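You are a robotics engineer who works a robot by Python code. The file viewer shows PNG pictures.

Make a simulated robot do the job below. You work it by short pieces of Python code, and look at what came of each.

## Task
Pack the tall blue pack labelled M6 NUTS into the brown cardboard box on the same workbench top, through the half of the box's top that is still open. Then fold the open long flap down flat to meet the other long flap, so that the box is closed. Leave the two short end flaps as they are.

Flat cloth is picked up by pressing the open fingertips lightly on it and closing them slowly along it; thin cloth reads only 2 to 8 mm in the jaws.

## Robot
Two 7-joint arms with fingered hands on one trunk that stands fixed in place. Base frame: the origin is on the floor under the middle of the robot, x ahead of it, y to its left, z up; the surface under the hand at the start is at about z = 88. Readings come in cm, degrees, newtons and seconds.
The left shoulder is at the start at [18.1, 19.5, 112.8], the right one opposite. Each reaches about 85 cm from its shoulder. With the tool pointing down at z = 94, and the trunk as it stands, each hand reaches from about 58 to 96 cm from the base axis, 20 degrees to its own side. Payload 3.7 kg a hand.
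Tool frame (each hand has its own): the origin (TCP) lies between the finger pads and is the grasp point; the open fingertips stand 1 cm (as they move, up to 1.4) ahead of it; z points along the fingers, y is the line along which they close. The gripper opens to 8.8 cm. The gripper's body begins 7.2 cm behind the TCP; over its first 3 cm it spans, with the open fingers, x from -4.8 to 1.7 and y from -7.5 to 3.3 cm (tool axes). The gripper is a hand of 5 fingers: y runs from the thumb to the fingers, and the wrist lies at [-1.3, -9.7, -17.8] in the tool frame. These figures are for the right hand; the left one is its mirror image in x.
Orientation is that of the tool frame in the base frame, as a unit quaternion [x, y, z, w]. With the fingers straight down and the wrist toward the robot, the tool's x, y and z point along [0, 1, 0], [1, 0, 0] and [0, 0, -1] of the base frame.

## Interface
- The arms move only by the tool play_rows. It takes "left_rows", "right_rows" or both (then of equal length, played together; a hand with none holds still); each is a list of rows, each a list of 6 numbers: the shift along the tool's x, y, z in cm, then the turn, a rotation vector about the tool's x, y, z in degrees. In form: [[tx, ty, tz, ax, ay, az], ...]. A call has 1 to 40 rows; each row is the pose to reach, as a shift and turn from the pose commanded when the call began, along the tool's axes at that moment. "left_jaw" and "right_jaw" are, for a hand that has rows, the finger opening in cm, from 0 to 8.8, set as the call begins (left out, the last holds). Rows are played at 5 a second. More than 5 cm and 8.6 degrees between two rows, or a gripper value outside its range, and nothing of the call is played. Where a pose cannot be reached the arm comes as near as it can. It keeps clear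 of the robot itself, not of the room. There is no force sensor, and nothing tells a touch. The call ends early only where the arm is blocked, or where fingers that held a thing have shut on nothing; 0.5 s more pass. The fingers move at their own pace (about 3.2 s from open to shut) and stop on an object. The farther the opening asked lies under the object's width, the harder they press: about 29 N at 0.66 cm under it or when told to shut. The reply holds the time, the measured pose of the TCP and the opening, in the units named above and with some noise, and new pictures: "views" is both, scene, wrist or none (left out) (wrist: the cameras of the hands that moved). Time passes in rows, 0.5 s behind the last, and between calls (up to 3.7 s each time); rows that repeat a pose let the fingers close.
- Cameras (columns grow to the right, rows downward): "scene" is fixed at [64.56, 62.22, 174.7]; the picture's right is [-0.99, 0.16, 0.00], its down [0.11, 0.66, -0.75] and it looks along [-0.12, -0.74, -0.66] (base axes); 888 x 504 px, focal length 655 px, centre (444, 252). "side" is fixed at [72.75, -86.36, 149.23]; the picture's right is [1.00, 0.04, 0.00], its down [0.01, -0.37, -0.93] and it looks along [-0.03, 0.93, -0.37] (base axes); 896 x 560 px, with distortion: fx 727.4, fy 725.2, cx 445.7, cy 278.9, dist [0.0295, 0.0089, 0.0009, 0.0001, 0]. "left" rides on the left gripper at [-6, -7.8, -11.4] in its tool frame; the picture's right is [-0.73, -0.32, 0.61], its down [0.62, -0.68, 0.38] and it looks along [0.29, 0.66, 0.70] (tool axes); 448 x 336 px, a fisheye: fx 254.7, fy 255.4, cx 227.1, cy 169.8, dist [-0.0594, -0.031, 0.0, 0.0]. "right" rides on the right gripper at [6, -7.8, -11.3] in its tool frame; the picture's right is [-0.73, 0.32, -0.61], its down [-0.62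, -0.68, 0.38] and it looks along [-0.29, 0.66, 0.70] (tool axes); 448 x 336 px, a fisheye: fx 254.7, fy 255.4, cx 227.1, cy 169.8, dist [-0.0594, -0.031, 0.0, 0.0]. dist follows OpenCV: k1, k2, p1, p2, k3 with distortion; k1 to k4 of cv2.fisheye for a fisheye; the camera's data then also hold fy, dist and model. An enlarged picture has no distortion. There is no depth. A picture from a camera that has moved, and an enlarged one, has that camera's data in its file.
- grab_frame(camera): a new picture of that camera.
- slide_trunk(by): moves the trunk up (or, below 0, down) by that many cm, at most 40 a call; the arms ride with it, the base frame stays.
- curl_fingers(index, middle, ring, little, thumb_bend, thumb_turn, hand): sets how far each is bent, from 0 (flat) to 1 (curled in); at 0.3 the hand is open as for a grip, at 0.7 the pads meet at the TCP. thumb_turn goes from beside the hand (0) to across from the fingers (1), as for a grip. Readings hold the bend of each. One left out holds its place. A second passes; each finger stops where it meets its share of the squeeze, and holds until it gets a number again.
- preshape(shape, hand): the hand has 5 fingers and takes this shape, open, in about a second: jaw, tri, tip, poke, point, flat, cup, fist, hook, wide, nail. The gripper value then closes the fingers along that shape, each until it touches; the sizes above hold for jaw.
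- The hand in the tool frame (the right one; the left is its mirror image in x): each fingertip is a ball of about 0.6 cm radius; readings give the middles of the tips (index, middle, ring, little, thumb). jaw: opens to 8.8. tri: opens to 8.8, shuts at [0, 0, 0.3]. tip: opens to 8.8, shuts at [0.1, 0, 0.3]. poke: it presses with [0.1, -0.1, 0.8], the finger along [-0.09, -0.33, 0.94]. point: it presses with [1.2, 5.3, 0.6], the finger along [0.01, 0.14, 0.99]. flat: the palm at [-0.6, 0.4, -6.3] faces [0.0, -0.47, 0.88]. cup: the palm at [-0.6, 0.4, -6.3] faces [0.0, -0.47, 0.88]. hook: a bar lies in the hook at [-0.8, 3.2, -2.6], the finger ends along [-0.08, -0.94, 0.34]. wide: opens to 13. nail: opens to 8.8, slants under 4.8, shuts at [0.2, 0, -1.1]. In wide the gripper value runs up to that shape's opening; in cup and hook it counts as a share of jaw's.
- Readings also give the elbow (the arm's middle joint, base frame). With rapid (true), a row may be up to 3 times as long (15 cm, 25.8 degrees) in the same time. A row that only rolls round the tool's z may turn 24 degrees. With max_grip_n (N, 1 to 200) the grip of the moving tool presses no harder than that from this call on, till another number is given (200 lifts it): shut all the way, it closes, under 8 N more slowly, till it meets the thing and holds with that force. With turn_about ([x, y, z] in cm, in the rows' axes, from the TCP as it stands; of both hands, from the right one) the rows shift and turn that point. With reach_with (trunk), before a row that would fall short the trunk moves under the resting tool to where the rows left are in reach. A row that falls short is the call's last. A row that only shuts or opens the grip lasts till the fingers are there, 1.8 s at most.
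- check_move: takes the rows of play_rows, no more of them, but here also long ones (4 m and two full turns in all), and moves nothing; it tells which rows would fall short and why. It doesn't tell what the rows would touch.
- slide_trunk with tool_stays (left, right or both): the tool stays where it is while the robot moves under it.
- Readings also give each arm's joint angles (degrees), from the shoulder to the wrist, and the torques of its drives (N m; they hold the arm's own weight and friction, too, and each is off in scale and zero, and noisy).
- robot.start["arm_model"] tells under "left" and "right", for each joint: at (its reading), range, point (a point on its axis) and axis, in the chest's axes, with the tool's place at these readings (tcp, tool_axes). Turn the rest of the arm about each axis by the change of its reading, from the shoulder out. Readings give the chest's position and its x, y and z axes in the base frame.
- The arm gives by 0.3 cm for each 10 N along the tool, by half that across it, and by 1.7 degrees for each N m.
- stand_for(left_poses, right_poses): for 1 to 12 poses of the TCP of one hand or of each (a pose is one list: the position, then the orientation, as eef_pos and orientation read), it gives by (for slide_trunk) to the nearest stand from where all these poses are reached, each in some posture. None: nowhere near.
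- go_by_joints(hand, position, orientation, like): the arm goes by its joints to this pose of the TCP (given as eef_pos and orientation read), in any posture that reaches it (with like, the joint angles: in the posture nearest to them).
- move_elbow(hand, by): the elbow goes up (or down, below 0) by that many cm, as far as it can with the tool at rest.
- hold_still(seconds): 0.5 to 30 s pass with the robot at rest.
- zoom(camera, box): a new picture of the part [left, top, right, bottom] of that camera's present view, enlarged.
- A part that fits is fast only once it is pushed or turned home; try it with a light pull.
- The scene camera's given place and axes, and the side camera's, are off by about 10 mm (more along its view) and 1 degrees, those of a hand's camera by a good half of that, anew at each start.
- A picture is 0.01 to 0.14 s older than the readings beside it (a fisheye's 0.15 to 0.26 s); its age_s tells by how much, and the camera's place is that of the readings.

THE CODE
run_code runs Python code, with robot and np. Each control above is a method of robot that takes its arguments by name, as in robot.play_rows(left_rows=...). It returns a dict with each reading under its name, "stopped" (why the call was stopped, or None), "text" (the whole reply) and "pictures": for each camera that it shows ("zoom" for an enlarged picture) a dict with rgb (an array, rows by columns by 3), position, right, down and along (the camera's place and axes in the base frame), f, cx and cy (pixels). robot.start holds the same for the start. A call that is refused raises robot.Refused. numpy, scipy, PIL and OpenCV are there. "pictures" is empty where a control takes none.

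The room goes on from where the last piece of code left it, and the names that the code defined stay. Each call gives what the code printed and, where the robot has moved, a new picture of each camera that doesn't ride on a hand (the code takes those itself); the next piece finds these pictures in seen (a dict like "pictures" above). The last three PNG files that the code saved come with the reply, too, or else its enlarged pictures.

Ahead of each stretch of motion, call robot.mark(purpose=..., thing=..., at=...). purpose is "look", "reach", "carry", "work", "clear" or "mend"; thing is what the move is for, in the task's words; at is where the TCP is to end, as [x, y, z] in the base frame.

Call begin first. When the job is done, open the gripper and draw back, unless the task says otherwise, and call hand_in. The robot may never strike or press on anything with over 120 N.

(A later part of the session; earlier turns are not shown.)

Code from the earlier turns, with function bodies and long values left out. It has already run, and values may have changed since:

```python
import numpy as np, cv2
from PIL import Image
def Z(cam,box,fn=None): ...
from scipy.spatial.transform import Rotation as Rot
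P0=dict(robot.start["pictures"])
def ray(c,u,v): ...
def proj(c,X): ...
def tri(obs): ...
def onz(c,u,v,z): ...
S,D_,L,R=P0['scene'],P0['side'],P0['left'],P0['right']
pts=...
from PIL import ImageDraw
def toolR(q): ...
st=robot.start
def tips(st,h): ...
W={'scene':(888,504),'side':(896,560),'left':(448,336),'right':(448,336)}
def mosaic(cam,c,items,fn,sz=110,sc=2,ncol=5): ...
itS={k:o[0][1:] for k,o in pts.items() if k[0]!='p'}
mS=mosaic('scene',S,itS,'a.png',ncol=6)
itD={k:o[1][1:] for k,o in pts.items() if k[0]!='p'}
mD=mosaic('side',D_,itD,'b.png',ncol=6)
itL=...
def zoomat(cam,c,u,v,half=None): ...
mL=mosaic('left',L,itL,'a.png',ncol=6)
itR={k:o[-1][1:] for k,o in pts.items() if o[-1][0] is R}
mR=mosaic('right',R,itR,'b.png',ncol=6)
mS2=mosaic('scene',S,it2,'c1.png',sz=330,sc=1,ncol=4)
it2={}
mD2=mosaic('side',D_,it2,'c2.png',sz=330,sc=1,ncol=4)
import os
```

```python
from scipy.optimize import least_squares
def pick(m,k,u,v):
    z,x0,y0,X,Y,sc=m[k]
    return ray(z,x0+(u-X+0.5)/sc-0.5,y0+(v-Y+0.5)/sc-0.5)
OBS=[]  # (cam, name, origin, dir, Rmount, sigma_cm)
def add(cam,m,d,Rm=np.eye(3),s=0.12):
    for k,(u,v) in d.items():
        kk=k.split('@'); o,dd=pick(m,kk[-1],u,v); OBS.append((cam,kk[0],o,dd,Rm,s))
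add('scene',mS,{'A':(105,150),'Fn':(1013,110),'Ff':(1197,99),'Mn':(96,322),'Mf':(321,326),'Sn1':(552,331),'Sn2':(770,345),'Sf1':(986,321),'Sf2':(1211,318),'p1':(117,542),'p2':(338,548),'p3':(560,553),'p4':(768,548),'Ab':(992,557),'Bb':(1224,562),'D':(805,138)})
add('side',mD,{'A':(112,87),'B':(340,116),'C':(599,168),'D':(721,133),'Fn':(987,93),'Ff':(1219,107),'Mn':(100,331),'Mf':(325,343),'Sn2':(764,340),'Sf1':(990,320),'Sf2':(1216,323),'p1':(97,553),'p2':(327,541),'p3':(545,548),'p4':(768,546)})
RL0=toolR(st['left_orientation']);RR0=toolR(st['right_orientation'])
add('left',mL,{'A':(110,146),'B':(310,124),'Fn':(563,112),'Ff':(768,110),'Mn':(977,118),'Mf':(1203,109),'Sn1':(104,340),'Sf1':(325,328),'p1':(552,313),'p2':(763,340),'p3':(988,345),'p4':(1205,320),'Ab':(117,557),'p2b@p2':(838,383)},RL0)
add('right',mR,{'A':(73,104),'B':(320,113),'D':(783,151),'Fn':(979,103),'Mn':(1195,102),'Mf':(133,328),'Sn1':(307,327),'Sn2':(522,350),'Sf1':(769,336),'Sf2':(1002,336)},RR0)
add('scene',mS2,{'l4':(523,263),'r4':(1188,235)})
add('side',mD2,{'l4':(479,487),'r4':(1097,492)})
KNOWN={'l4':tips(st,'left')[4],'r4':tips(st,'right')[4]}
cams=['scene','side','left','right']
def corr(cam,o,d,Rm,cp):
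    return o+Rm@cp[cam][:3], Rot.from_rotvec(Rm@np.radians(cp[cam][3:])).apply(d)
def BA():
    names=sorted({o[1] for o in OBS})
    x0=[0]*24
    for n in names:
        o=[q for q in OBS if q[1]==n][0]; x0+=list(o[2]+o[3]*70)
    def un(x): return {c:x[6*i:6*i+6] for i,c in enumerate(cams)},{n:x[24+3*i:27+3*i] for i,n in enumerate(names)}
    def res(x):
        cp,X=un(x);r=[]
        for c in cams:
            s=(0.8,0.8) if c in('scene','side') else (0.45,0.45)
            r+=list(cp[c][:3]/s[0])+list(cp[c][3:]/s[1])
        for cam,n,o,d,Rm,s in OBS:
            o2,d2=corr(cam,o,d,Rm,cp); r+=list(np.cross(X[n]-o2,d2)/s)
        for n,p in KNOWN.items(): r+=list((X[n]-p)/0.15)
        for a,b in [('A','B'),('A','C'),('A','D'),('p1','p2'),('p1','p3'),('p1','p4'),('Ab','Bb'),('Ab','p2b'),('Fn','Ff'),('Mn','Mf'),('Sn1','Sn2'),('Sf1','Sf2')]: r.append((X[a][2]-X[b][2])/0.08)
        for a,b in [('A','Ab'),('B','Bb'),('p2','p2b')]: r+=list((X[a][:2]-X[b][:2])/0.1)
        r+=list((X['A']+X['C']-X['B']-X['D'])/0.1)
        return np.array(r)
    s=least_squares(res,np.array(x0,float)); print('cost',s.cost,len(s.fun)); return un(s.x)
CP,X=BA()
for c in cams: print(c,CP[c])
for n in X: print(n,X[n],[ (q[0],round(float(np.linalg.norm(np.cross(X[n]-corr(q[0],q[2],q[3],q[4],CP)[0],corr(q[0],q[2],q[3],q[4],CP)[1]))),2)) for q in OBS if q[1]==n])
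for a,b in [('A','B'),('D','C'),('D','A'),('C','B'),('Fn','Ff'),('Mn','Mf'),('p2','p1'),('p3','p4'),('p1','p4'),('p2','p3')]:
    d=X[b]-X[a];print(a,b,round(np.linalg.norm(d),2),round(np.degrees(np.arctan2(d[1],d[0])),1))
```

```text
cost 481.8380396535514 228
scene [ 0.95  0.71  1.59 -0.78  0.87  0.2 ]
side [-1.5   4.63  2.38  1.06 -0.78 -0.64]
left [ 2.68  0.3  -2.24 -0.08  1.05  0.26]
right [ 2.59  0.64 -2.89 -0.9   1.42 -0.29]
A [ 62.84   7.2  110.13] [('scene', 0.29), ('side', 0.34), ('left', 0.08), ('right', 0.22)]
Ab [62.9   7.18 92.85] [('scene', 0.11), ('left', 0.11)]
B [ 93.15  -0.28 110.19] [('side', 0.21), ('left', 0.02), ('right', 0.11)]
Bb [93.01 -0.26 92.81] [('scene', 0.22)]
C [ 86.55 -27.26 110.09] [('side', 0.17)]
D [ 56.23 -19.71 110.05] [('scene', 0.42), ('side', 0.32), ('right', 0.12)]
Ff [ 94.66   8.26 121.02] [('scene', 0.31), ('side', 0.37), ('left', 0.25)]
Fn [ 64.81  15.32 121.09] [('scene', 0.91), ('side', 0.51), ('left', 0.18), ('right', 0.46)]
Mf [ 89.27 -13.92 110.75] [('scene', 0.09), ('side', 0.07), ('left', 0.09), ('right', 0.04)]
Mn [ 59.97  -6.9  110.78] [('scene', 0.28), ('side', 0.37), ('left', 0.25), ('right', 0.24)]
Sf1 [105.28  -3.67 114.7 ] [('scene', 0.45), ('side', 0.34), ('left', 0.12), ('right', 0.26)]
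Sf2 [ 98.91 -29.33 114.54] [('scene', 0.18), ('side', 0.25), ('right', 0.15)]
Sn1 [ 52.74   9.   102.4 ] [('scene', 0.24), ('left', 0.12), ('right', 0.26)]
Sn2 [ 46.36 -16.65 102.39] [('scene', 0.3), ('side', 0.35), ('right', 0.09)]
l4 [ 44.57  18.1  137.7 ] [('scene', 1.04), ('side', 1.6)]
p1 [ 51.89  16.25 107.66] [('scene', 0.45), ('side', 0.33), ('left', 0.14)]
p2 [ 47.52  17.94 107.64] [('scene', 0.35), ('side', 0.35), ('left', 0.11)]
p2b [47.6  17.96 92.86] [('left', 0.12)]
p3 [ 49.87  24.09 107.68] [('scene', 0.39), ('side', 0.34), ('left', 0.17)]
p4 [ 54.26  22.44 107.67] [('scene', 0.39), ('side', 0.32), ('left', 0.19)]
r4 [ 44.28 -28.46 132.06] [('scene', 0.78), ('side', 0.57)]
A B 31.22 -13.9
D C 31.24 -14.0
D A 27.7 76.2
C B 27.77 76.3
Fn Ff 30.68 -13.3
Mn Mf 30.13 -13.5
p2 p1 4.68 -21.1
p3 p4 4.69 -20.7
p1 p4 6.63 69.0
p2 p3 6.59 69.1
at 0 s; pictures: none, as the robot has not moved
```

```python
def BA(ps=1.0,usek=True,verbose=True,skip=()):
    OB=[o for o in OBS if (o[0],o[1]) not in skip]
    names=sorted({o[1] for o in OB})
    x0=[0]*24
    for n in names:
        os_=[q for q in OB if q[1]==n]
        if len(os_)>1:
            A=sum(np.eye(3)-np.outer(q[3],q[3]) for q in os_);b=sum((np.eye(3)-np.outer(q[3],q[3]))@q[2] for q in os_); x0+=list(np.linalg.solve(A,b))
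        else: x0+=list(os_[0][2]+os_[0][3]*70)
    def un(x): return {c:x[6*i:6*i+6] for i,c in enumerate(cams)},{n:x[24+3*i:27+3*i] for i,n in enumerate(names)}
    def res(x):
        cp,X=un(x);r=[]
        for c in cams:
            s=(1.0,0.8) if c in('scene','side') else (0.45,0.45)
            r+=list(cp[c][:3]/s[0]/ps)+list(cp[c][3:]/s[1]/ps)
        for cam,n,o,d,Rm,s in OB:
            o2,d2=corr(cam,o,d,Rm,cp); v=X[n]-o2; r+=list(np.cross(v/np.linalg.norm(v),d2)*70/s)
        if usek:
            for n,p in KNOWN.items(): r+=list((X[n]-p)/0.2)
        for a,b in [('A','B'),('A','C'),('A','D'),('p1','p2'),('p1','p3'),('p1','p4'),('Ab','Bb'),('Ab','p2b'),('Fn','Ff'),('Mn','Mf'),('Sn1','Sn2'),('Sf1','Sf2')]: r.append((X[a][2]-X[b][2])/0.1)
        for a,b in [('A','Ab'),('B','Bb'),('p2','p2b')]: r+=list((X[a][:2]-X[b][:2])/0.1)
        r+=list((X['A']+X['C']-X['B']-X['D'])/0.1)
        return np.array(r)
    s=least_squares(res,np.array(x0,float),loss='soft_l1',f_scale=1.5); print('cost',s.cost,len(s.fun),s.status); CP,X=un(s.x)
    if verbose:
        for c in cams: print(c,CP[c])
        for n in X: print(n,X[n],[ (q[0],round(float(np.linalg.norm(np.cross(X[n]-corr(q[0],q[2],q[3],q[4],CP)[0],corr(q[0],q[2],q[3],q[4],CP)[1]))),2)) for q in OB if q[1]==n])
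        for a,b in [('A','B'),('D','C'),('D','A'),('C','B'),('Fn','Ff'),('Mn','Mf'),('p2','p1'),('p3','p4'),('p1','p4'),('p2','p3')]:
            d=X[b]-X[a];print(a,b,round(np.linalg.norm(d),2),round(np.degrees(np.arctan2(d[1],d[0])),1))
    return CP,X
print(KNOWN)
CP,X=BA()
print({a:b for a,b in mS['A'][0].items() if a!='rgb'})
print({a:b for a,b in mD['A'][0].items() if a!='rgb'})
```

```text
{'l4': array([ 44.68,  18.75, 138.85]), 'r4': array([ 44.26, -28.34, 131.62])}
cost 137.7575867093198 228 2
scene [ 0.43 -0.37  0.87 -0.55  0.71  0.31]
side [-0.96  4.05  2.34 -0.41 -0.54 -0.38]
left [ 1.2   0.15 -0.85  0.25  0.74  0.13]
right [ 1.99  0.59 -1.69 -0.6   0.06  0.07]
A [ 62.66   5.44 108.18] [('scene', 0.2), ('side', 0.02), ('left', 0.06), ('right', 0.05)]
Ab [62.7   5.42 90.61] [('scene', 0.02), ('left', 0.07)]
B [ 93.25  -1.97 108.18] [('side', 0.06), ('left', 0.07), ('right', 0.07)]
Bb [93.22 -1.96 90.59] [('scene', 0.17)]
C [ 86.74 -28.61 108.19] [('side', 0.04)]
D [ 56.12 -21.19 108.21] [('scene', 0.25), ('side', 0.21), ('right', 0.0)]
Ff [ 94.78   6.53 118.93] [('scene', 0.05), ('side', 0.09), ('left', 0.05)]
Fn [ 65.06  13.61 118.96] [('scene', 1.41), ('side', 0.16), ('left', 0.02), ('right', 0.09)]
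Mf [ 89.33 -15.66 108.97] [('scene', 0.04), ('side', 0.03), ('left', 0.01), ('right', 0.01)]
Mn [ 59.84  -8.58 108.98] [('scene', 0.15), ('side', 0.17), ('left', 0.08), ('right', 0.05)]
Sf1 [105.34  -5.35 112.93] [('scene', 0.21), ('side', 0.09), ('left', 0.02), ('right', 0.06)]
Sf2 [ 99.1  -31.01 112.92] [('scene', 0.18), ('side', 0.08), ('right', 0.03)]
Sn1 [ 52.44   7.31 100.49] [('scene', 0.1), ('left', 0.03), ('right', 0.07)]
Sn2 [ 46.17 -18.22 100.5 ] [('scene', 0.13), ('side', 0.29), ('right', 0.04)]
l4 [ 44.54  18.58 138.83] [('scene', 0.18), ('side', 5.35)]
p1 [ 51.61  14.49 105.13] [('scene', 0.18), ('side', 0.18), ('left', 0.03)]
p2 [ 47.16  16.23 105.13] [('scene', 0.08), ('side', 0.11), ('left', 0.04)]
p2b [47.21 16.23 90.62] [('left', 0.06)]
p3 [ 49.52  22.47 105.12] [('scene', 0.12), ('side', 0.07), ('left', 0.03)]
p4 [ 53.99  20.77 105.12] [('scene', 0.14), ('side', 0.12), ('left', 0.03)]
r4 [ 44.29 -28.49 130.59] [('scene', 1.43), ('side', 0.57)]
A B 31.48 -13.6
D C 31.51 -13.6
D A 27.42 76.2
C B 27.42 76.3
Fn Ff 30.56 -13.4
Mn Mf 30.32 -13.5
p2 p1 4.78 -21.4
p3 p4 4.79 -20.8
p1 p4 6.72 69.2
p2 p3 6.67 69.3
{'position': array([ 64.56,  62.22, 174.7 ]), 'right': array([-0.99,  0.16,  0.  ]), 'down': array([ 0.11,  0.66, -0.75]), 'along': array([-0.12, -0.74, -0.66]), 'f': 3930.4, 'cx': 786.0, 'cy': -366.0, 'age_s': 0.031}
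{'position': array([ 72.75, -86.36, 149.23]), 'right': array([1.  , 0.04, 0.  ]), 'down': array([ 0.01, -0.37, -0.93]), 'along': array([-0.03,  0.93, -0.37]), 'f': 4377.7, 'cx': 761.8, 'cy': -53.9, 'age_s': 0.074}
at 0 s; pictures: none, as the robot has not moved
```

```python
OBS=[o for o in OBS if not(o[0]=='side' and o[1] in('l4','r4'))]
add('side',mD2,{'l4':(479,487-330),'r4':(1097,492-330)})
CP,X=BA()
```

```text
cost 30.21194566274371 228 2
scene [ 0.61 -0.37  0.84 -0.27  0.72  0.38]
side [ 0.18  0.7   0.11 -0.04 -0.6   0.06]
left [ 0.04 -0.06  0.25  0.5   0.68  0.04]
right [-0.05  0.51 -0.32 -0.41 -0.12 -0.09]
A [ 62.9    4.   105.68] [('scene', 0.14), ('side', 0.05), ('left', 0.06), ('right', 0.03)]
Ab [62.91  3.98 87.53] [('scene', 0.07), ('left', 0.06)]
B [ 94.24  -3.51 105.7 ] [('side', 0.02), ('left', 0.09), ('right', 0.05)]
Bb [94.24 -3.49 87.51] [('scene', 0.08)]
C [ 87.72 -30.84 105.69] [('side', 0.03)]
D [ 56.35 -23.33 105.68] [('scene', 0.08), ('side', 0.02), ('right', 0.01)]
Ff [ 95.82   5.21 116.76] [('scene', 0.14), ('side', 0.08), ('left', 0.06)]
Fn [ 65.39  12.43 116.77] [('scene', 1.54), ('side', 0.09), ('left', 0.03), ('right', 0.07)]
Mf [ 90.28 -17.57 106.53] [('scene', 0.02), ('side', 0.01), ('left', 0.0), ('right', 0.01)]
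Mn [ 60.06 -10.4  106.53] [('scene', 0.08), ('side', 0.01), ('left', 0.03), ('right', 0.03)]
Sf1 [106.59  -6.93 110.6 ] [('scene', 0.01), ('side', 0.06), ('left', 0.02), ('right', 0.01)]
Sf2 [100.27 -33.25 110.6 ] [('scene', 0.1), ('side', 0.0), ('right', 0.03)]
Sn1 [52.36  5.92 97.75] [('scene', 0.01), ('left', 0.02), ('right', 0.02)]
Sn2 [ 46.08 -20.32  97.74] [('scene', 0.09), ('side', 0.03), ('right', 0.01)]
l4 [ 44.7   18.77 138.82] [('scene', 0.01), ('side', 0.01)]
p1 [ 51.49  13.31 102.56] [('scene', 0.09), ('side', 0.09), ('left', 0.02)]
p2 [ 46.89  15.1  102.56] [('scene', 0.03), ('side', 0.04), ('left', 0.03)]
p2b [46.92 15.1  87.53] [('left', 0.04)]
p3 [ 49.31  21.53 102.57] [('scene', 0.04), ('side', 0.04), ('left', 0.02)]
p4 [ 53.92  19.79 102.56] [('scene', 0.07), ('side', 0.06), ('left', 0.02)]
r4 [ 44.14 -28.37 131.61] [('scene', 0.05), ('side', 0.05)]
A B 32.23 -13.5
D C 32.25 -13.5
D A 28.11 76.5
C B 28.1 76.6
Fn Ff 31.28 -13.3
Mn Mf 31.05 -13.4
p2 p1 4.94 -21.2
p3 p4 4.93 -20.7
p1 p4 6.92 69.4
p2 p3 6.87 69.4
at 0 s; pictures: none, as the robot has not moved
```

```python
CP,X=BA(skip={('scene','Fn')},verbose=False)
for k in ['A','B','Mn','Mf','Fn','Ff','Ab','p1','p2','p3','p4']: print(k,X[k])
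ang=np.radians(-13.5); U=np.array([np.cos(ang),np.sin(ang),0]); V=np.array([-np.sin(ang),np.cos(ang),0]); EZ=np.array([0,0,1.])
R0=np.array([[0,1,0],[1,0,0],[0,0,-1.]]).T
def Ryaw(a): return Rot.from_euler('z',a,degrees=True).as_matrix()@R0
pc=np.mean([X[k] for k in('p1','p2','p3','p4')],0); print(pc)
Rg=Ryaw(-20.8); Rp=Ryaw(-13.5)
g=pc-0.4*Rg[:,0]-2.8*EZ
def boxp(u,v,z): return np.array([*(X['A']+u*U+v*V)[:2],z])
pl=boxp(14,-8.2,100.2)
def pose(p,Rm): return [*map(float,p),*map(float,Rot.from_matrix(Rm).as_quat())]
print(g,pl)
for name,ps in {'grasp':[pose(g,Rg)],'grasp+lift':[pose(g,Rg),pose(g+10*EZ,Rg),pose(g+22*EZ,Rg)],'place':[pose(pl,Rp),pose(pl+22*EZ,Rp)],
  'all':[pose(g,Rg),pose(g+10*EZ,Rg),pose(g+22*EZ,Rg),pose([55,0,122],Rp),pose(pl,Rp),pose(pl+22*EZ,Rp),pose(boxp(12,11,114),Rp),pose(boxp(12,-11,106),Rp)]}.items():
    print(name,robot.stand_for(left_poses=ps)['text'])
def rows_from(p0,Rm0,path):
    return [[*map(float,Rm0.T@(p-p0)),*map(float,np.degrees(Rot.from_matrix(Rm0.T@Rm).as_rotvec()))] for p,Rm in path]
p0=np.array(st['left_eef_pos'])
print(robot.check_move(left_rows=rows_from(p0,RL0,[(g+h*EZ,Rg) for h in (30,25,20,15,10,5,0)]))['text'])
```

```text
cost 6.8199561062284895 225 4
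A [ 62.94   3.78 105.77]
B [ 94.21  -3.77 105.79]
Mn [ 60.11 -10.6  106.63]
Mf [ 90.23 -17.81 106.62]
Fn [ 65.56  12.21 116.81]
Ff [ 95.75   4.95 116.81]
Ab [62.95  3.75 87.67]
p1 [ 51.55  13.11 102.7 ]
p2 [ 46.96  14.9  102.69]
p3 [ 49.38  21.32 102.7 ]
p4 [ 53.98  19.57 102.7 ]
[ 50.47  17.22 102.7 ]
[50.32 16.85 99.9 ] [ 74.64  -7.47 100.2 ]
grasp by: 10.0
grasp+lift by: 10.0
place by: 0.0
all by: None
left hand would fall short: row 7 (row 7: joint 4 at its end (1 is at the shoulder); short by 4.1 cm and 0.0 degrees; the last pose is in reach with the trunk moved by 5.0 cm; with reach_with the robot looks for a place from which the rows are in reach)
left fingertips at the last pose, as now bent (base frame): [[54.8, 14.5, 99.7], [55.4, 15.8, 99.6], [55.9, 17.1, 99.9], [56.2, 18.4, 101.5], [45.8, 18.5, 99.8]]
at 0 s; pictures: scene, side
```

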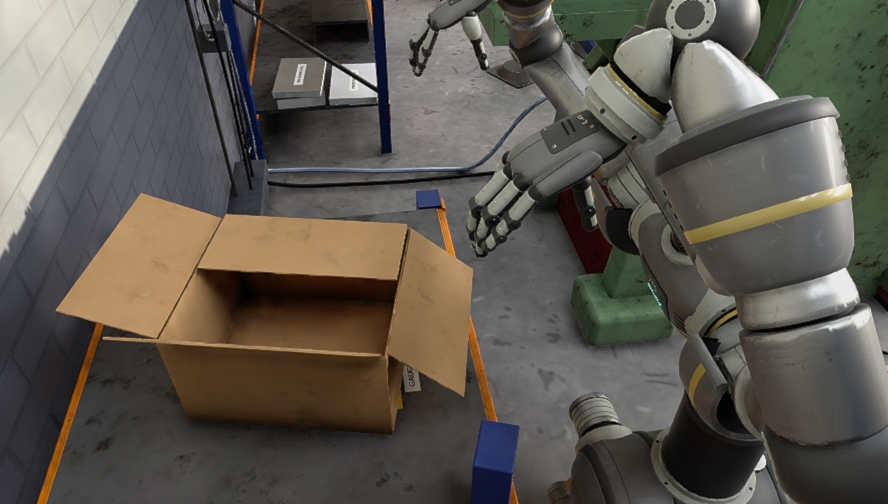

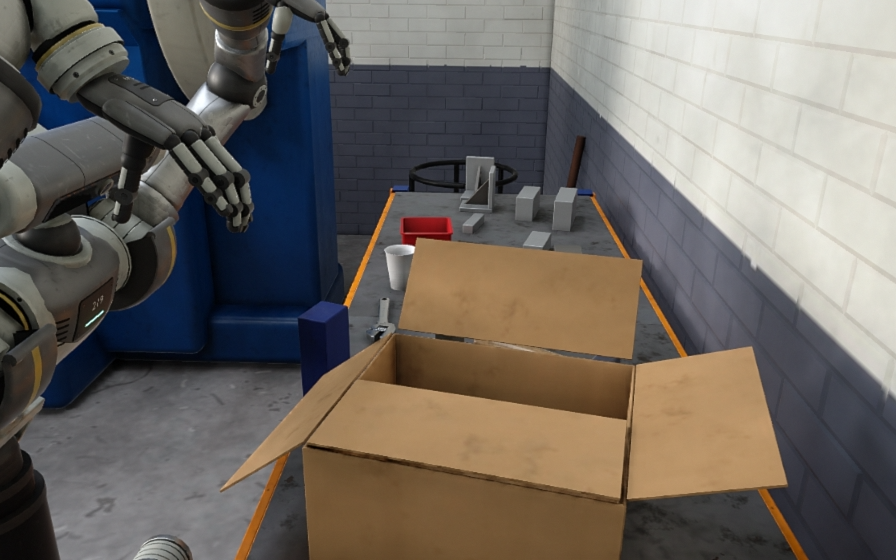

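```python
cand={'mid55':pose([55,0,122],Rp),'mid60':pose([60,-1,122],Rp),'place':pose(pl,Rp),'place10':pose(boxp(10,-8.2,100.2),Rp),'above':pose(pl+22*EZ,Rp),'above10':pose(boxp(10,-8.2,122),Rp),'f0':pose(boxp(12,11,114),Rp),'f1':pose(boxp(12,0,119),Rp),'f2':pose(boxp(12,-11,106),Rp),'f2b':pose(boxp(6,-11,106),Rp)}
for k,p in cand.items():
    print(k,np.array(p[:3]),robot.stand_for(left_poses=[p])['text'],'| with grasp',robot.stand_for(left_poses=[p,pose(g,Rg)])['text'])
AM=robot.start['arm_model']
def FK(h,q,cpos,cax):
    m=AM[h];P=[np.array(p,float) for p in m['point']];Ax=[np.array(a,float) for a in m['axis']]
    t=np.array(m['tcp'],float);T=np.array(m['tool_axes'],float).T
    for i in range(7):
        r=Rot.from_rotvec(Ax[i]/np.linalg.norm(Ax[i])*np.radians(q[i]-m['at'][i])).as_matrix()
        for j in range(i+1,7): P[j]=P[i]+r@(P[j]-P[i]);Ax[j]=r@Ax[j]
        t=P[i]+r@(t-P[i]);T=r@T
    C=np.array(cax).T;c=np.array(cpos)
    return c+C@t,C@T,[c+C@p for p in P]
t,T,Pj=FK('left',st['left_joint angles'],st['chest position'],st['chest axes']);print(t,np.array(Pj))
print(np.linalg.norm(Pj[3]-Pj[1]),np.linalg.norm(Pj[5]-Pj[3]))
```

```text
mid55 [ 55.   0. 122.] by: 0.0 | with grasp by: 10.0
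mid60 [ 60.  -1. 122.] by: 0.0 | with grasp by: 10.0
place [ 74.64  -7.47 100.2 ] by: -10.0 | with grasp by: 10.0
place10 [ 70.75  -6.53 100.2 ] by: 0.0 | with grasp by: 10.0
above [ 74.64  -7.47 122.2 ] by: 0.0 | with grasp by: None
above10 [ 70.75  -6.53 122.  ] by: 0.0 | with grasp by: 10.0
f0 [ 77.18  11.67 114.  ] by: -10.0 | with grasp by: 10.0
f1 [ 74.61   0.97 119.  ] by: 0.0 | with grasp by: 10.0
f2 [ 72.04  -9.72 106.  ] by: -10.0 | with grasp by: 10.0
f2b [ 66.21  -8.32 106.  ] by: 0.0 | with grasp by: 10.0
[ 49.66  18.78 139.  ] [[ 17.98  12.54 112.86]
 [ 17.98  19.54 112.86]
 [ 22.34  26.36 118.71]
 [ 33.07  40.16 134.39]
 [ 36.17  35.08 142.78]
 [ 39.94  20.04 156.78]
 [ 43.26  20.05 152.38]]
33.41014422030555 30.872342207023678
at 0 s; pictures: scene, side
```

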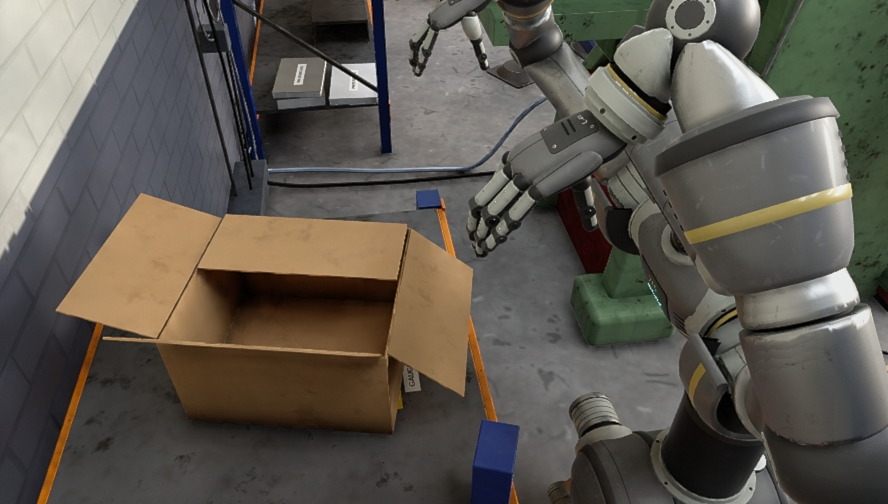

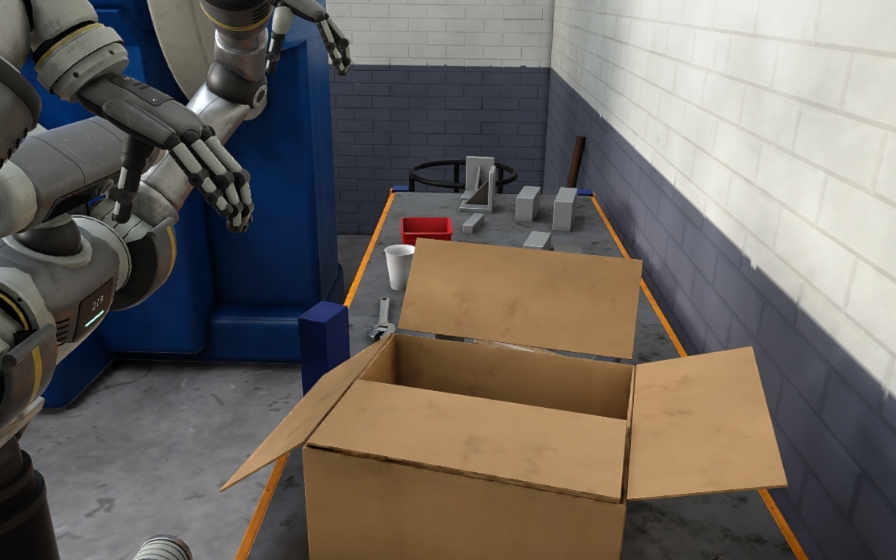

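```python
robot.mark(purpose="reach",thing="tall blue pack labelled M6 NUTS",at=[float(x) for x in g])
r=robot.slide_trunk(by=7,tool_stays="both"); print(r['text'])
cur=r
p0=np.array(r['left_eef_pos']);Rc=toolR(r['left_orientation'])
pl=boxp(11,-8.0,100.2)
path=[(g+h*EZ,Rg) for h in (25,15,10,5,0,10,18)]+[(np.array([55,0,122]),Rp),(pl+21*EZ,Rp),(pl,Rp),(pl+21*EZ,Rp),(boxp(11,12,120),Rp),(boxp(11,12,114),Rp),(boxp(11,0,119),Rp),(boxp(11,-11,106),Rp)]
print(robot.check_move(left_rows=rows_from(p0,Rc,path))['text'])
```

```text
time_s: 1.8
left_eef_pos: [49.89, 18.69, 138.7]
left_orientation: [0.707, 0.707, -0.001, 0.0]
left_finger_gap: 8.77
left_shape: jaw
left_bend: [0.3, 0.3, 0.3, 0.3, 0.3, 0.97]
left_fingertips: [[-0.54, 4.9, 0.26], [0.95, 4.97, 0.33], [2.37, 5.02, -0.04], [3.62, 4.8, -1.53], [-0.02, -4.96, 0.1]]
left_joint angles: [150.6, 47.7, -82.8, 99.5, -80.7, 103.1, -126.7]
left_joint torques: [12.04, -5.27, 5.86, -4.3, -0.27, -0.19, 0.12]
left_elbow: [28.74, 42.24, 138.59]
right_eef_pos: [49.44, -28.37, 131.52]
right_orientation: [0.707, 0.707, -0.001, -0.001]
right_finger_gap: 8.74
right_shape: jaw
right_bend: [0.3, 0.3, 0.3, 0.3, 0.3, 0.97]
right_fingertips: [[0.49, 4.86, 0.21], [-0.86, 5.02, 0.33], [-2.32, 4.97, 0.02], [-3.64, 4.78, -1.55], [-0.03, -5.0, 0.08]]
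right_joint angles: [139.6, 66.1, -77.2, 110.7, -86.1, 101.3, -135.0]
right_joint torques: [8.29, -4.77, 5.22, -1.49, -0.31, -0.25, 0.13]
right_elbow: [24.54, -48.61, 130.35]
trunk travel left (down, up): [-22.2, 19.3]
chest position: [10.21, -0.01, 120.72]
chest axes: [[0.9715, 0.0, -0.237], [0.0, 1.0, 0.0], [0.237, 0.0, 0.9715]]
every row is in reach
left fingertips at the last pose, as now bent (base frame): [[75.7, -11.1, 106.2], [76.1, -9.8, 106.1], [76.4, -8.4, 106.4], [76.5, -7.1, 108.0], [66.2, -8.3, 106.2]]
at 2 s; pictures: scene, side
```

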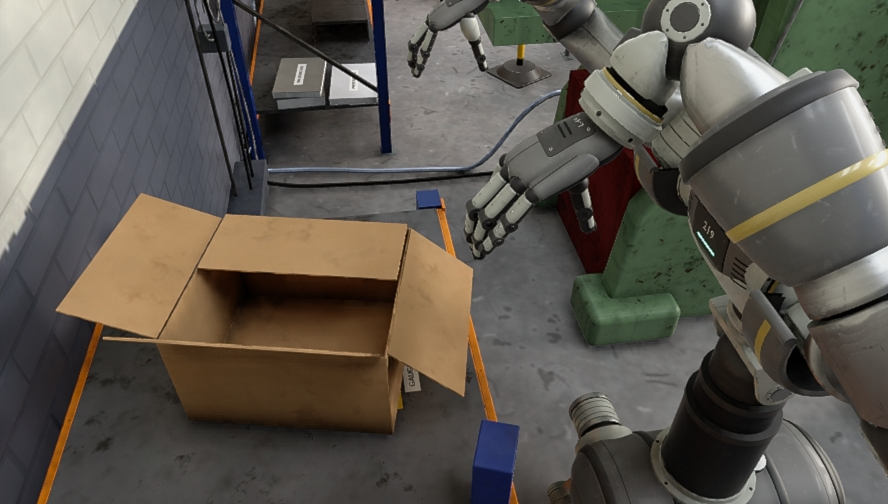

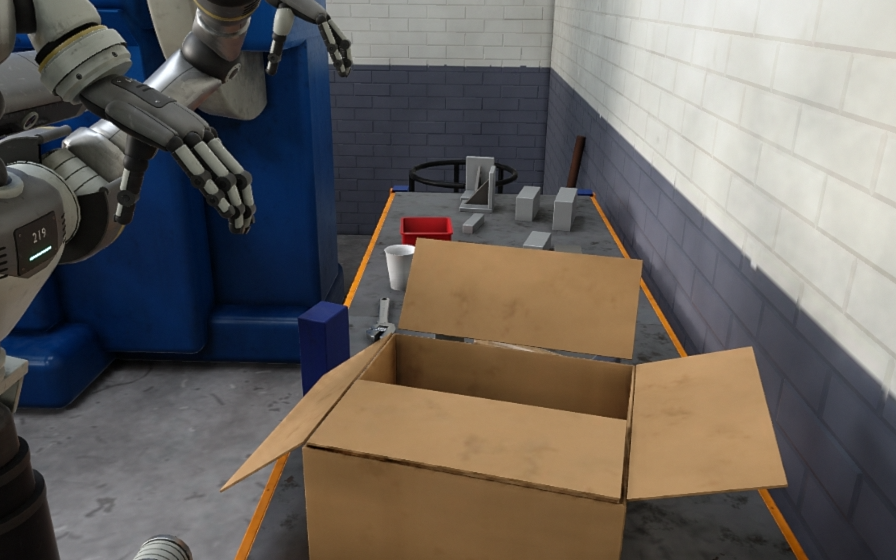

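```python
from scipy.interpolate import CubicSpline, PchipInterpolator
from scipy.spatial.transform import Slerp
def ease(n):
    t=np.arange(1,n+1)/n
    return 0.75*(0.5-0.5*np.cos(np.pi*t))+0.25*t
def line(p0,Ra,p1,Rb,n):
    sl=Slerp([0,1],Rot.from_matrix([Ra,Rb]))
    return [(p0+(p1-p0)*s,sl(min(s,1)).as_matrix()) for s in ease(n)]
CMD=[np.array(cur['left_eef_pos']),toolR(cur['left_orientation'])]
def show(r,h='left'):
    print('t',r['time_s'],'stopped',r['stopped'])
    for k in ['eef_pos','orientation','finger_gap','bend','fingertips','joint angles','joint torques','elbow']: print(' ',k,r[h+'_'+k])
    print('  chest',r['chest position'])
def play(path,**kw):
    global cur
    r=robot.play_rows(left_rows=rows_from(CMD[0],CMD[1],path),**kw)
    CMD[0],CMD[1]=np.array(path[-1][0],float),path[-1][1]; cur=r; show(r)
    print('  err',np.array(r['left_eef_pos'])-CMD[0],np.degrees(Rot.from_matrix(toolR(r['left_orientation'])@CMD[1].T).as_rotvec()))
    if r['stopped']: print(r['text'])
    return r
robot.mark(purpose="reach",thing="tall blue pack labelled M6 NUTS",at=[float(x) for x in g])
r=play(line(CMD[0],CMD[1],g+8*EZ,Rg,11),views="wrist")
L1=r['pictures']['left']
Image.fromarray(L1['rgb']).resize((896,672),Image.LANCZOS).save('a.png')
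uv=proj(L1,[X[k] for k in('p1','p2','p3','p4','p2b')]);print(uv)
c=uv.mean(0);z1=Z('left',[int(c[0]-75),int(c[1]-75),int(c[0]+75),min(336,int(c[1]+75))])
def cc(cam,c,Rm=np.eye(3)):
    c2=dict(c); rr=Rot.from_rotvec(Rm@np.radians(CP[cam][3:])); c2['position']=np.array(c['position'])+Rm@CP[cam][:3]
    for k in('right','down','along'): c2[k]=rr.apply(np.array(c[k]))
    return c2
def overlay(c,P,fn,sc=1,lines=()):
    im=Image.fromarray(c['rgb']); im=im.resize((im.width*sc,im.height*sc),Image.LANCZOS); d=ImageDraw.Draw(im)
    if len(P):
        for u,v in (proj(c,P)+0.5)*sc-0.5: d.ellipse((u-2,v-2,u+2,v+2),fill=(0,255,0))
    for a,b in lines:
        q=(proj(c,np.linspace(a,b,12))+0.5)*sc-0.5; d.line([tuple(x) for x in q],fill=(255,0,0))
    im.save(fn)
overlay(cc('left',z1,toolR(r['left_orientation'])),[X[k] for k in('p1','p2','p3','p4','p2b')],'b.png',2)
```

```text
t 4.5 stopped None
  eef_pos [50.21, 16.84, 108.11]
  orientation [0.823, 0.568, 0.001, 0.0]
  finger_gap 8.77
  bend [0.3, 0.3, 0.3, 0.3, 0.3, 0.97]
  fingertips [[-0.54, 4.9, 0.26], [0.95, 4.97, 0.33], [2.37, 5.02, -0.04], [3.62, 4.8, -1.53], [-0.02, -4.96, 0.1]]
  joint angles [119.6, 66.7, -95.7, 135.0, -108.0, 67.6, -127.3]
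  joint torques [10.78, -1.89, 6.91, -1.84, -0.36, -0.34, 0.19]
  elbow [27.23, 49.14, 124.23]
  chest [10.08, -0.06, 120.74]
  err [-0.11 -0.01  0.21] [ 0.07 -0.09  0.02]
[[288.86 185.8 ]
 [319.4  236.94]
 [244.92 284.78]
 [224.94 234.68]
 [353.32 254.78]]
at 4 s; pictures: scene, side, a.png, b.png
```

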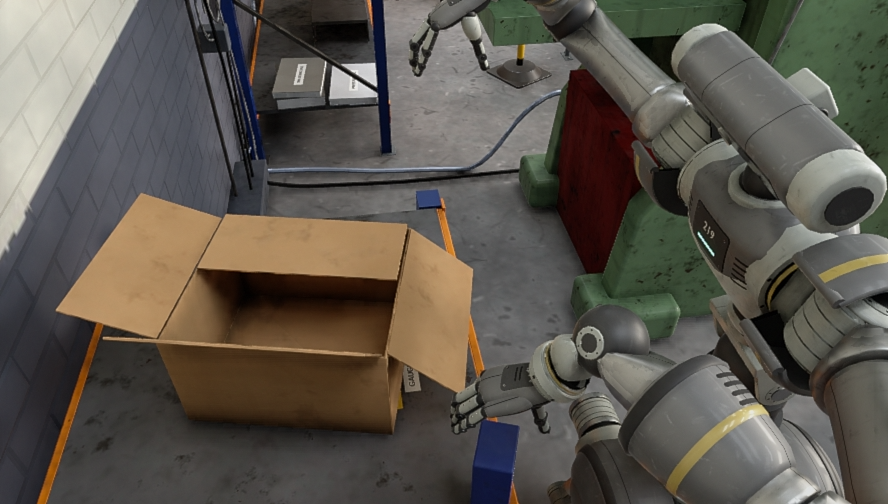

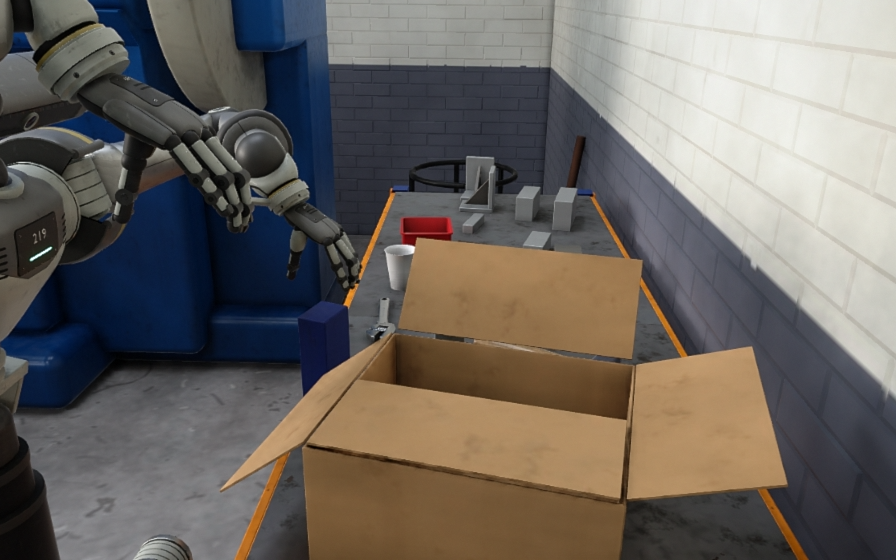

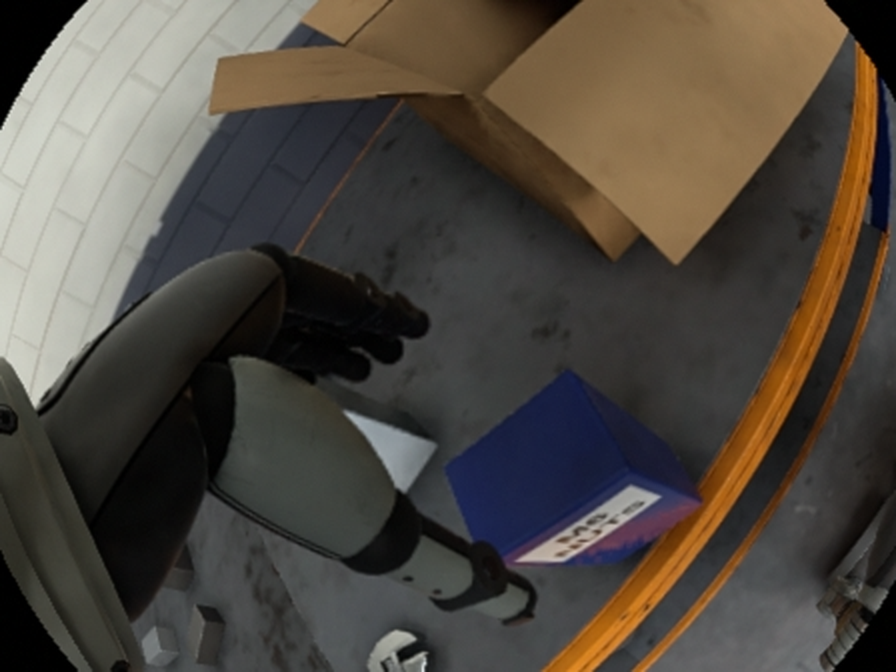

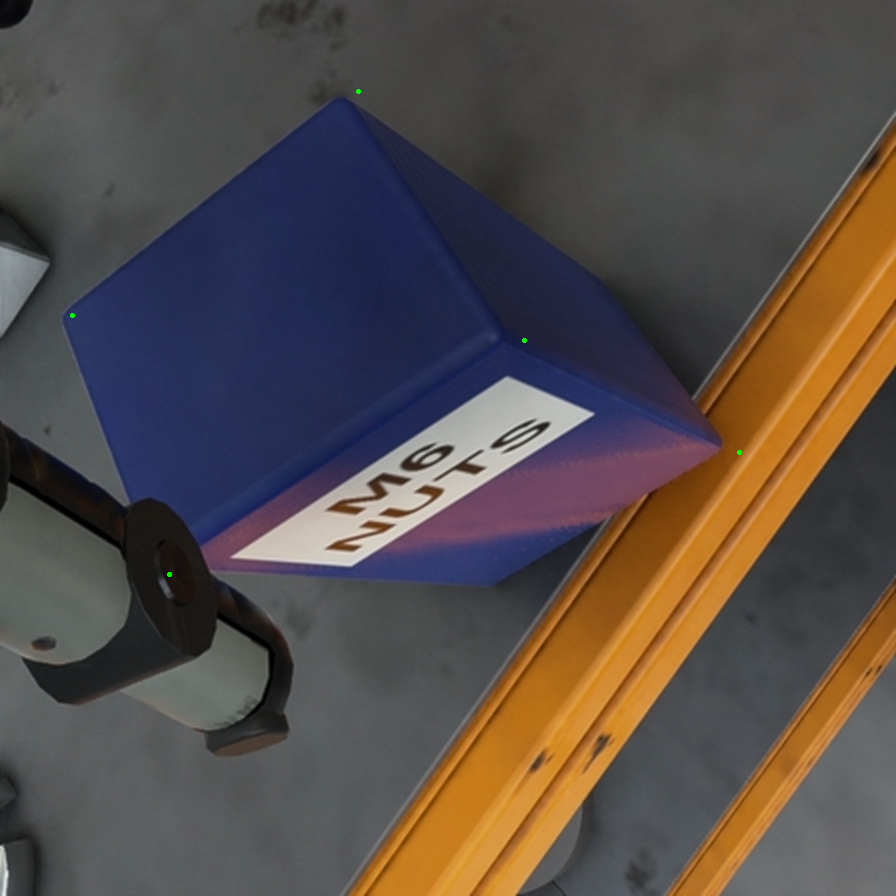

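```python
gf=robot.grab_frame(camera='left');print(gf.keys());L1=gf['pictures']['left'];RL1=toolR(cur['left_orientation'])
it={k:tuple(proj(cc('left',L1,RL1),X[k])[0]) for k in('p1','p2','p4','p2b','Sn1','Ab','Fn','Ff')}
mL1=mosaic('left',L1,it,'a.png',ncol=4)
```

```text
dict_keys(['stopped', 'text', 'taken', 'pictures'])
at 4 s; pictures: a.png
```

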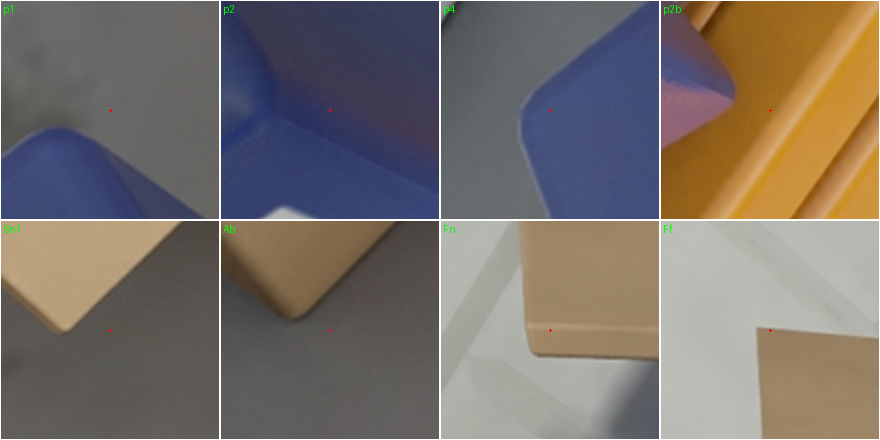

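```python
add('left',mL1,{'p1':(60,116),'p2':(275,110),'p4':(510,104),'p2b':(742,97),'Sn1':(66,332),'Ab':(293,324),'Fn':(528,343),'Ff':(757,330)},RL1,s=0.2)
CP,X=BA(skip={('scene','Fn')})
pc=np.mean([X[k] for k in('p1','p2','p3','p4')],0); print(pc)
```

```text
cost 10.10443662459761 249 2
scene [-0.09 -0.99  0.13 -0.55  0.25  0.49]
side [ 0.04  0.85  0.03 -0.   -0.63 -0.04]
left [-0.55  0.21  0.17  0.52  0.89  0.16]
right [-0.21  0.71 -0.34 -0.42 -0.14  0.08]
A [ 63.01   3.59 105.96] [('scene', 0.03), ('side', 0.05), ('left', 0.04), ('right', 0.04)]
Ab [63.02  3.62 88.14] [('scene', 0.05), ('left', 0.02), ('left', 0.06)]
B [ 94.13  -3.95 105.99] [('side', 0.03), ('left', 0.08), ('right', 0.03)]
Bb [94.12 -3.93 88.12] [('scene', 0.09)]
C [ 87.6  -31.08 105.98] [('side', 0.03)]
D [ 56.46 -23.54 105.96] [('scene', 0.06), ('side', 0.0), ('right', 0.01)]
Ff [ 95.63   4.69 117.  ] [('scene', 0.01), ('side', 0.03), ('left', 0.01), ('left', 0.15)]
Fn [ 65.6   11.94 116.95] [('side', 0.04), ('left', 0.03), ('right', 0.01), ('left', 0.04)]
Mf [ 90.14 -17.92 106.82] [('scene', 0.08), ('side', 0.02), ('left', 0.04), ('right', 0.01)]
Mn [ 60.16 -10.72 106.81] [('scene', 0.04), ('side', 0.03), ('left', 0.02), ('right', 0.01)]
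Sf1 [106.35  -7.4  110.89] [('scene', 0.03), ('side', 0.05), ('left', 0.03), ('right', 0.02)]
Sf2 [100.04 -33.53 110.89] [('scene', 0.03), ('side', 0.0), ('right', 0.01)]
Sn1 [52.58  5.53 98.06] [('scene', 0.02), ('left', 0.02), ('right', 0.01), ('left', 0.02)]
Sn2 [ 46.28 -20.52  98.05] [('scene', 0.01), ('side', 0.04), ('right', 0.01)]
l4 [ 44.76  18.76 138.83] [('scene', 0.01), ('side', 0.03)]
p1 [ 51.68  12.89 102.86] [('scene', 0.06), ('side', 0.08), ('left', 0.04), ('left', 0.01)]
p2 [ 47.11  14.66 102.85] [('scene', 0.02), ('side', 0.04), ('left', 0.01), ('left', 0.01)]
p2b [47.17 14.64 88.15] [('left', 0.05), ('left', 0.07)]
p3 [ 49.54  21.05 102.87] [('scene', 0.01), ('side', 0.04), ('left', 0.0)]
p4 [ 54.12  19.29 102.88] [('scene', 0.03), ('side', 0.06), ('left', 0.01), ('left', 0.02)]
r4 [ 44.18 -28.34 131.61] [('scene', 0.06), ('side', 0.04)]
A B 32.02 -13.6
D C 32.04 -13.6
D A 27.92 76.4
C B 27.91 76.5
Fn Ff 30.89 -13.6
Mn Mf 30.83 -13.5
p2 p1 4.9 -21.1
p3 p4 4.91 -21.0
p1 p4 6.85 69.1
p2 p3 6.84 69.3
[ 50.61  16.97 102.86]
at 4 s; pictures: none, as the robot has not moved
```

```python
Rg=Ryaw(-21.0)
g=pc-0.4*Rg[:,0]-2.9*EZ
robot.mark(purpose="reach",thing="tall blue pack labelled M6 NUTS",at=[float(x) for x in g])
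CMD[0]=CMD[0]+np.array([-0.08,0,0.15])
path=line(CMD[0],CMD[1],g,Rg,5)
r=play(path,left_jaw=7.4)
assert not r['stopped']
r=play([(g,Rg)],left_jaw=0,views="wrist")
Image.fromarray(r['pictures']['left']['rgb']).resize((896,672),Image.LANCZOS).save('a.png')
z=Z("side",[240,240,440,400],"b.png")
```

```text
t 5.9 stopped None
  eef_pos [50.53, 16.61, 100.11]
  orientation [0.823, 0.568, 0.0, 0.001]
  finger_gap 7.35
  bend [0.36, 0.36, 0.36, 0.37, 0.37, 0.98]
  fingertips [[-0.52, 4.31, 0.22], [0.89, 4.34, 0.24], [2.28, 4.41, 0.01], [3.64, 4.47, -1.37], [0.11, -4.33, 0.33]]
  joint angles [110.7, 66.1, -102.8, 135.5, -123.9, 60.7, -121.6]
  joint torques [11.34, -0.54, 6.99, -0.88, -0.28, -0.29, 0.09]
  elbow [28.26, 48.85, 121.28]
  chest [10.12, 0.07, 120.59]
  err [0.06 0.01 0.15] [-0.09 -0.06  0.22]
t 8.0 stopped None
  eef_pos [50.49, 16.63, 100.14]
  orientation [0.824, 0.567, 0.0, 0.0]
  finger_gap 3.74
  bend [0.5, 0.5, 0.5, 0.49, 0.55, 1.0]
  fingertips [[-0.42, 2.81, 0.3], [1.02, 2.87, 0.3], [2.36, 2.8, 0.01], [3.49, 3.13, -1.04], [-0.05, -2.78, 0.24]]
  joint angles [110.8, 66.2, -102.8, 135.4, -123.7, 60.6, -121.9]
  joint torques [11.59, -1.01, 6.97, -1.09, -0.22, -0.21, 0.16]
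  elbow [28.09, 48.76, 121.49]
  chest [10.11, 0.07, 120.6]
  err [0.02 0.03 0.18] [0.   0.   0.06]
at 8 s; pictures: scene, side, a.png, b.png
```

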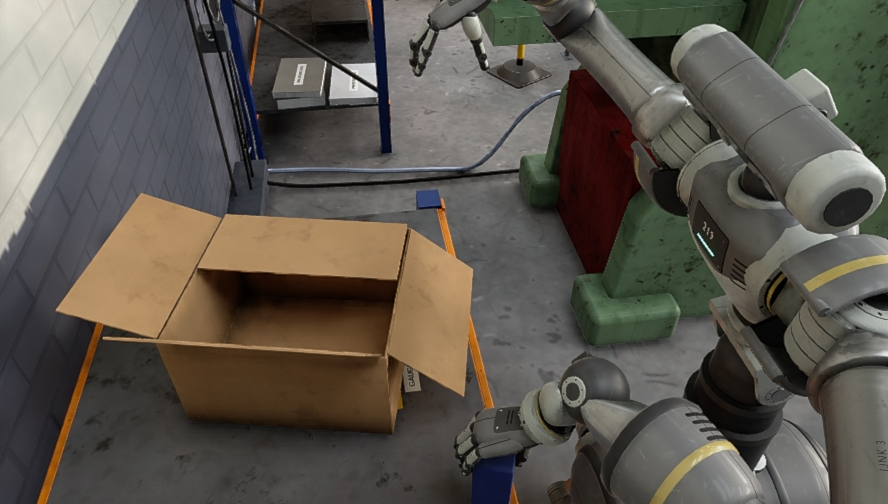

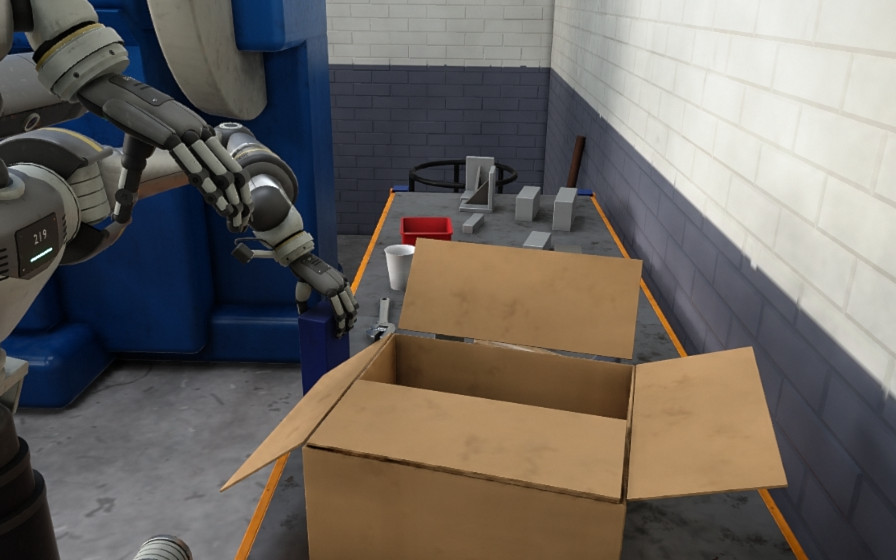

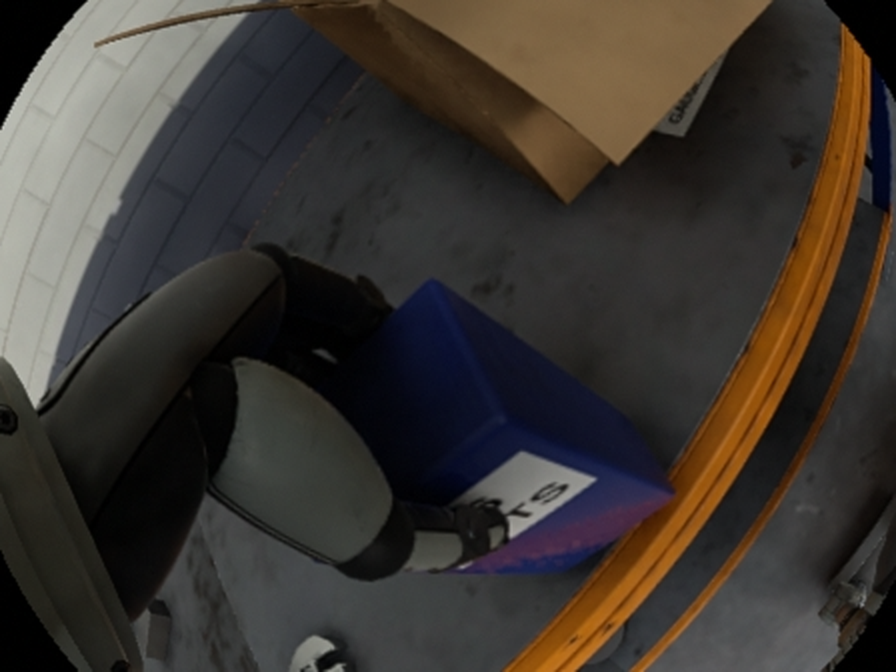

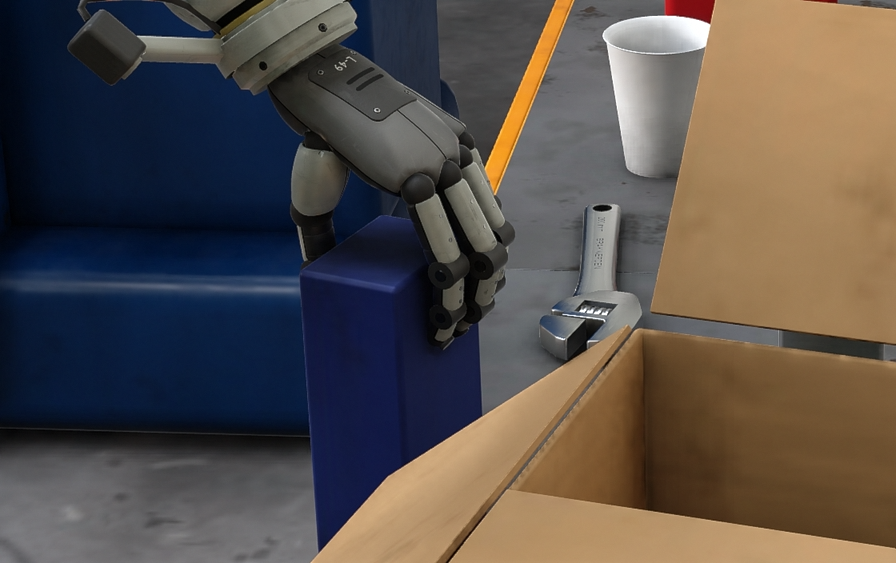

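```python
ang=np.radians(-13.6); U=np.array([np.cos(ang),np.sin(ang),0]); V=np.array([-np.sin(ang),np.cos(ang),0])
Lg=r['pictures']['left']; gm=np.array(r['left_eef_pos']); tq0=np.array(r['left_joint torques'])
packT=np.array([Rg.T@(X[k]+dz*EZ-gm) for dz in(0,-14.75) for k in('p1','p2','p3','p4')]);print(packT)
pl=boxp(11.5,-7.9,100.5)
robot.mark(purpose="carry",thing="tall blue pack labelled M6 NUTS",at=[float(x) for x in pl])
def spline(pts_,Ra,Rb,n):
    pts_=np.array(pts_,float); d=np.r_[0,np.cumsum(np.linalg.norm(np.diff(pts_,axis=0),axis=1))]
    cs=PchipInterpolator(d/d[-1],pts_); tt=np.linspace(0,1,400); q=cs(tt); al=np.r_[0,np.cumsum(np.linalg.norm(np.diff(q,axis=0),axis=1))]
    sl=Slerp([0,1],Rot.from_matrix([Ra,Rb]))
    return [(cs(np.interp(s,al/al[-1],tt)),sl(min(s,1)).as_matrix()) for s in ease(n)]
r=play(spline([g,g+[0.2,0,8],g+[1.5,-2.5,17]],Rg,Ryaw(-19),9),views="wrist")
Image.fromarray(np.hstack([Lg['rgb'],r['pictures']['left']['rgb']])).resize((1792,672),Image.LANCZOS).save('a.png')
def packnow(r): return np.array(r['left_eef_pos'])+packT@toolR(r['left_orientation']).T
z=Z("side",[220,150,460,350]);overlay(cc('side',z),packnow(r),'b.png')
```

```text
[[-3.06  2.45 -2.72]
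 [-3.05 -2.45 -2.71]
 [ 3.79 -2.48 -2.73]
 [ 3.79  2.44 -2.74]
 [-3.06  2.45 12.03]
 [-3.05 -2.45 12.04]
 [ 3.79 -2.48 12.02]
 [ 3.79  2.44 12.01]]
t 10.2 stopped None
  eef_pos [51.99, 14.13, 117.12]
  orientation [0.814, 0.581, -0.001, 0.002]
  finger_gap 3.6
  bend [0.5, 0.5, 0.51, 0.52, 0.55, 1.0]
  fingertips [[-0.42, 2.81, 0.3], [1.02, 2.87, 0.3], [2.45, 2.82, -0.03], [3.53, 2.86, -1.0], [-0.05, -2.78, 0.24]]
  joint angles [128.9, 57.6, -89.9, 126.0, -95.3, 75.6, -127.3]
  joint torques [14.3, -3.03, 8.91, -4.22, -0.85, -0.72, 0.2]
  elbow [30.36, 45.97, 129.13]
  chest [10.28, -0.03, 120.65]
  err [0.02 0.03 0.16] [-0.25 -0.04  0.04]
at 10 s; pictures: scene, side, a.png, b.png
```

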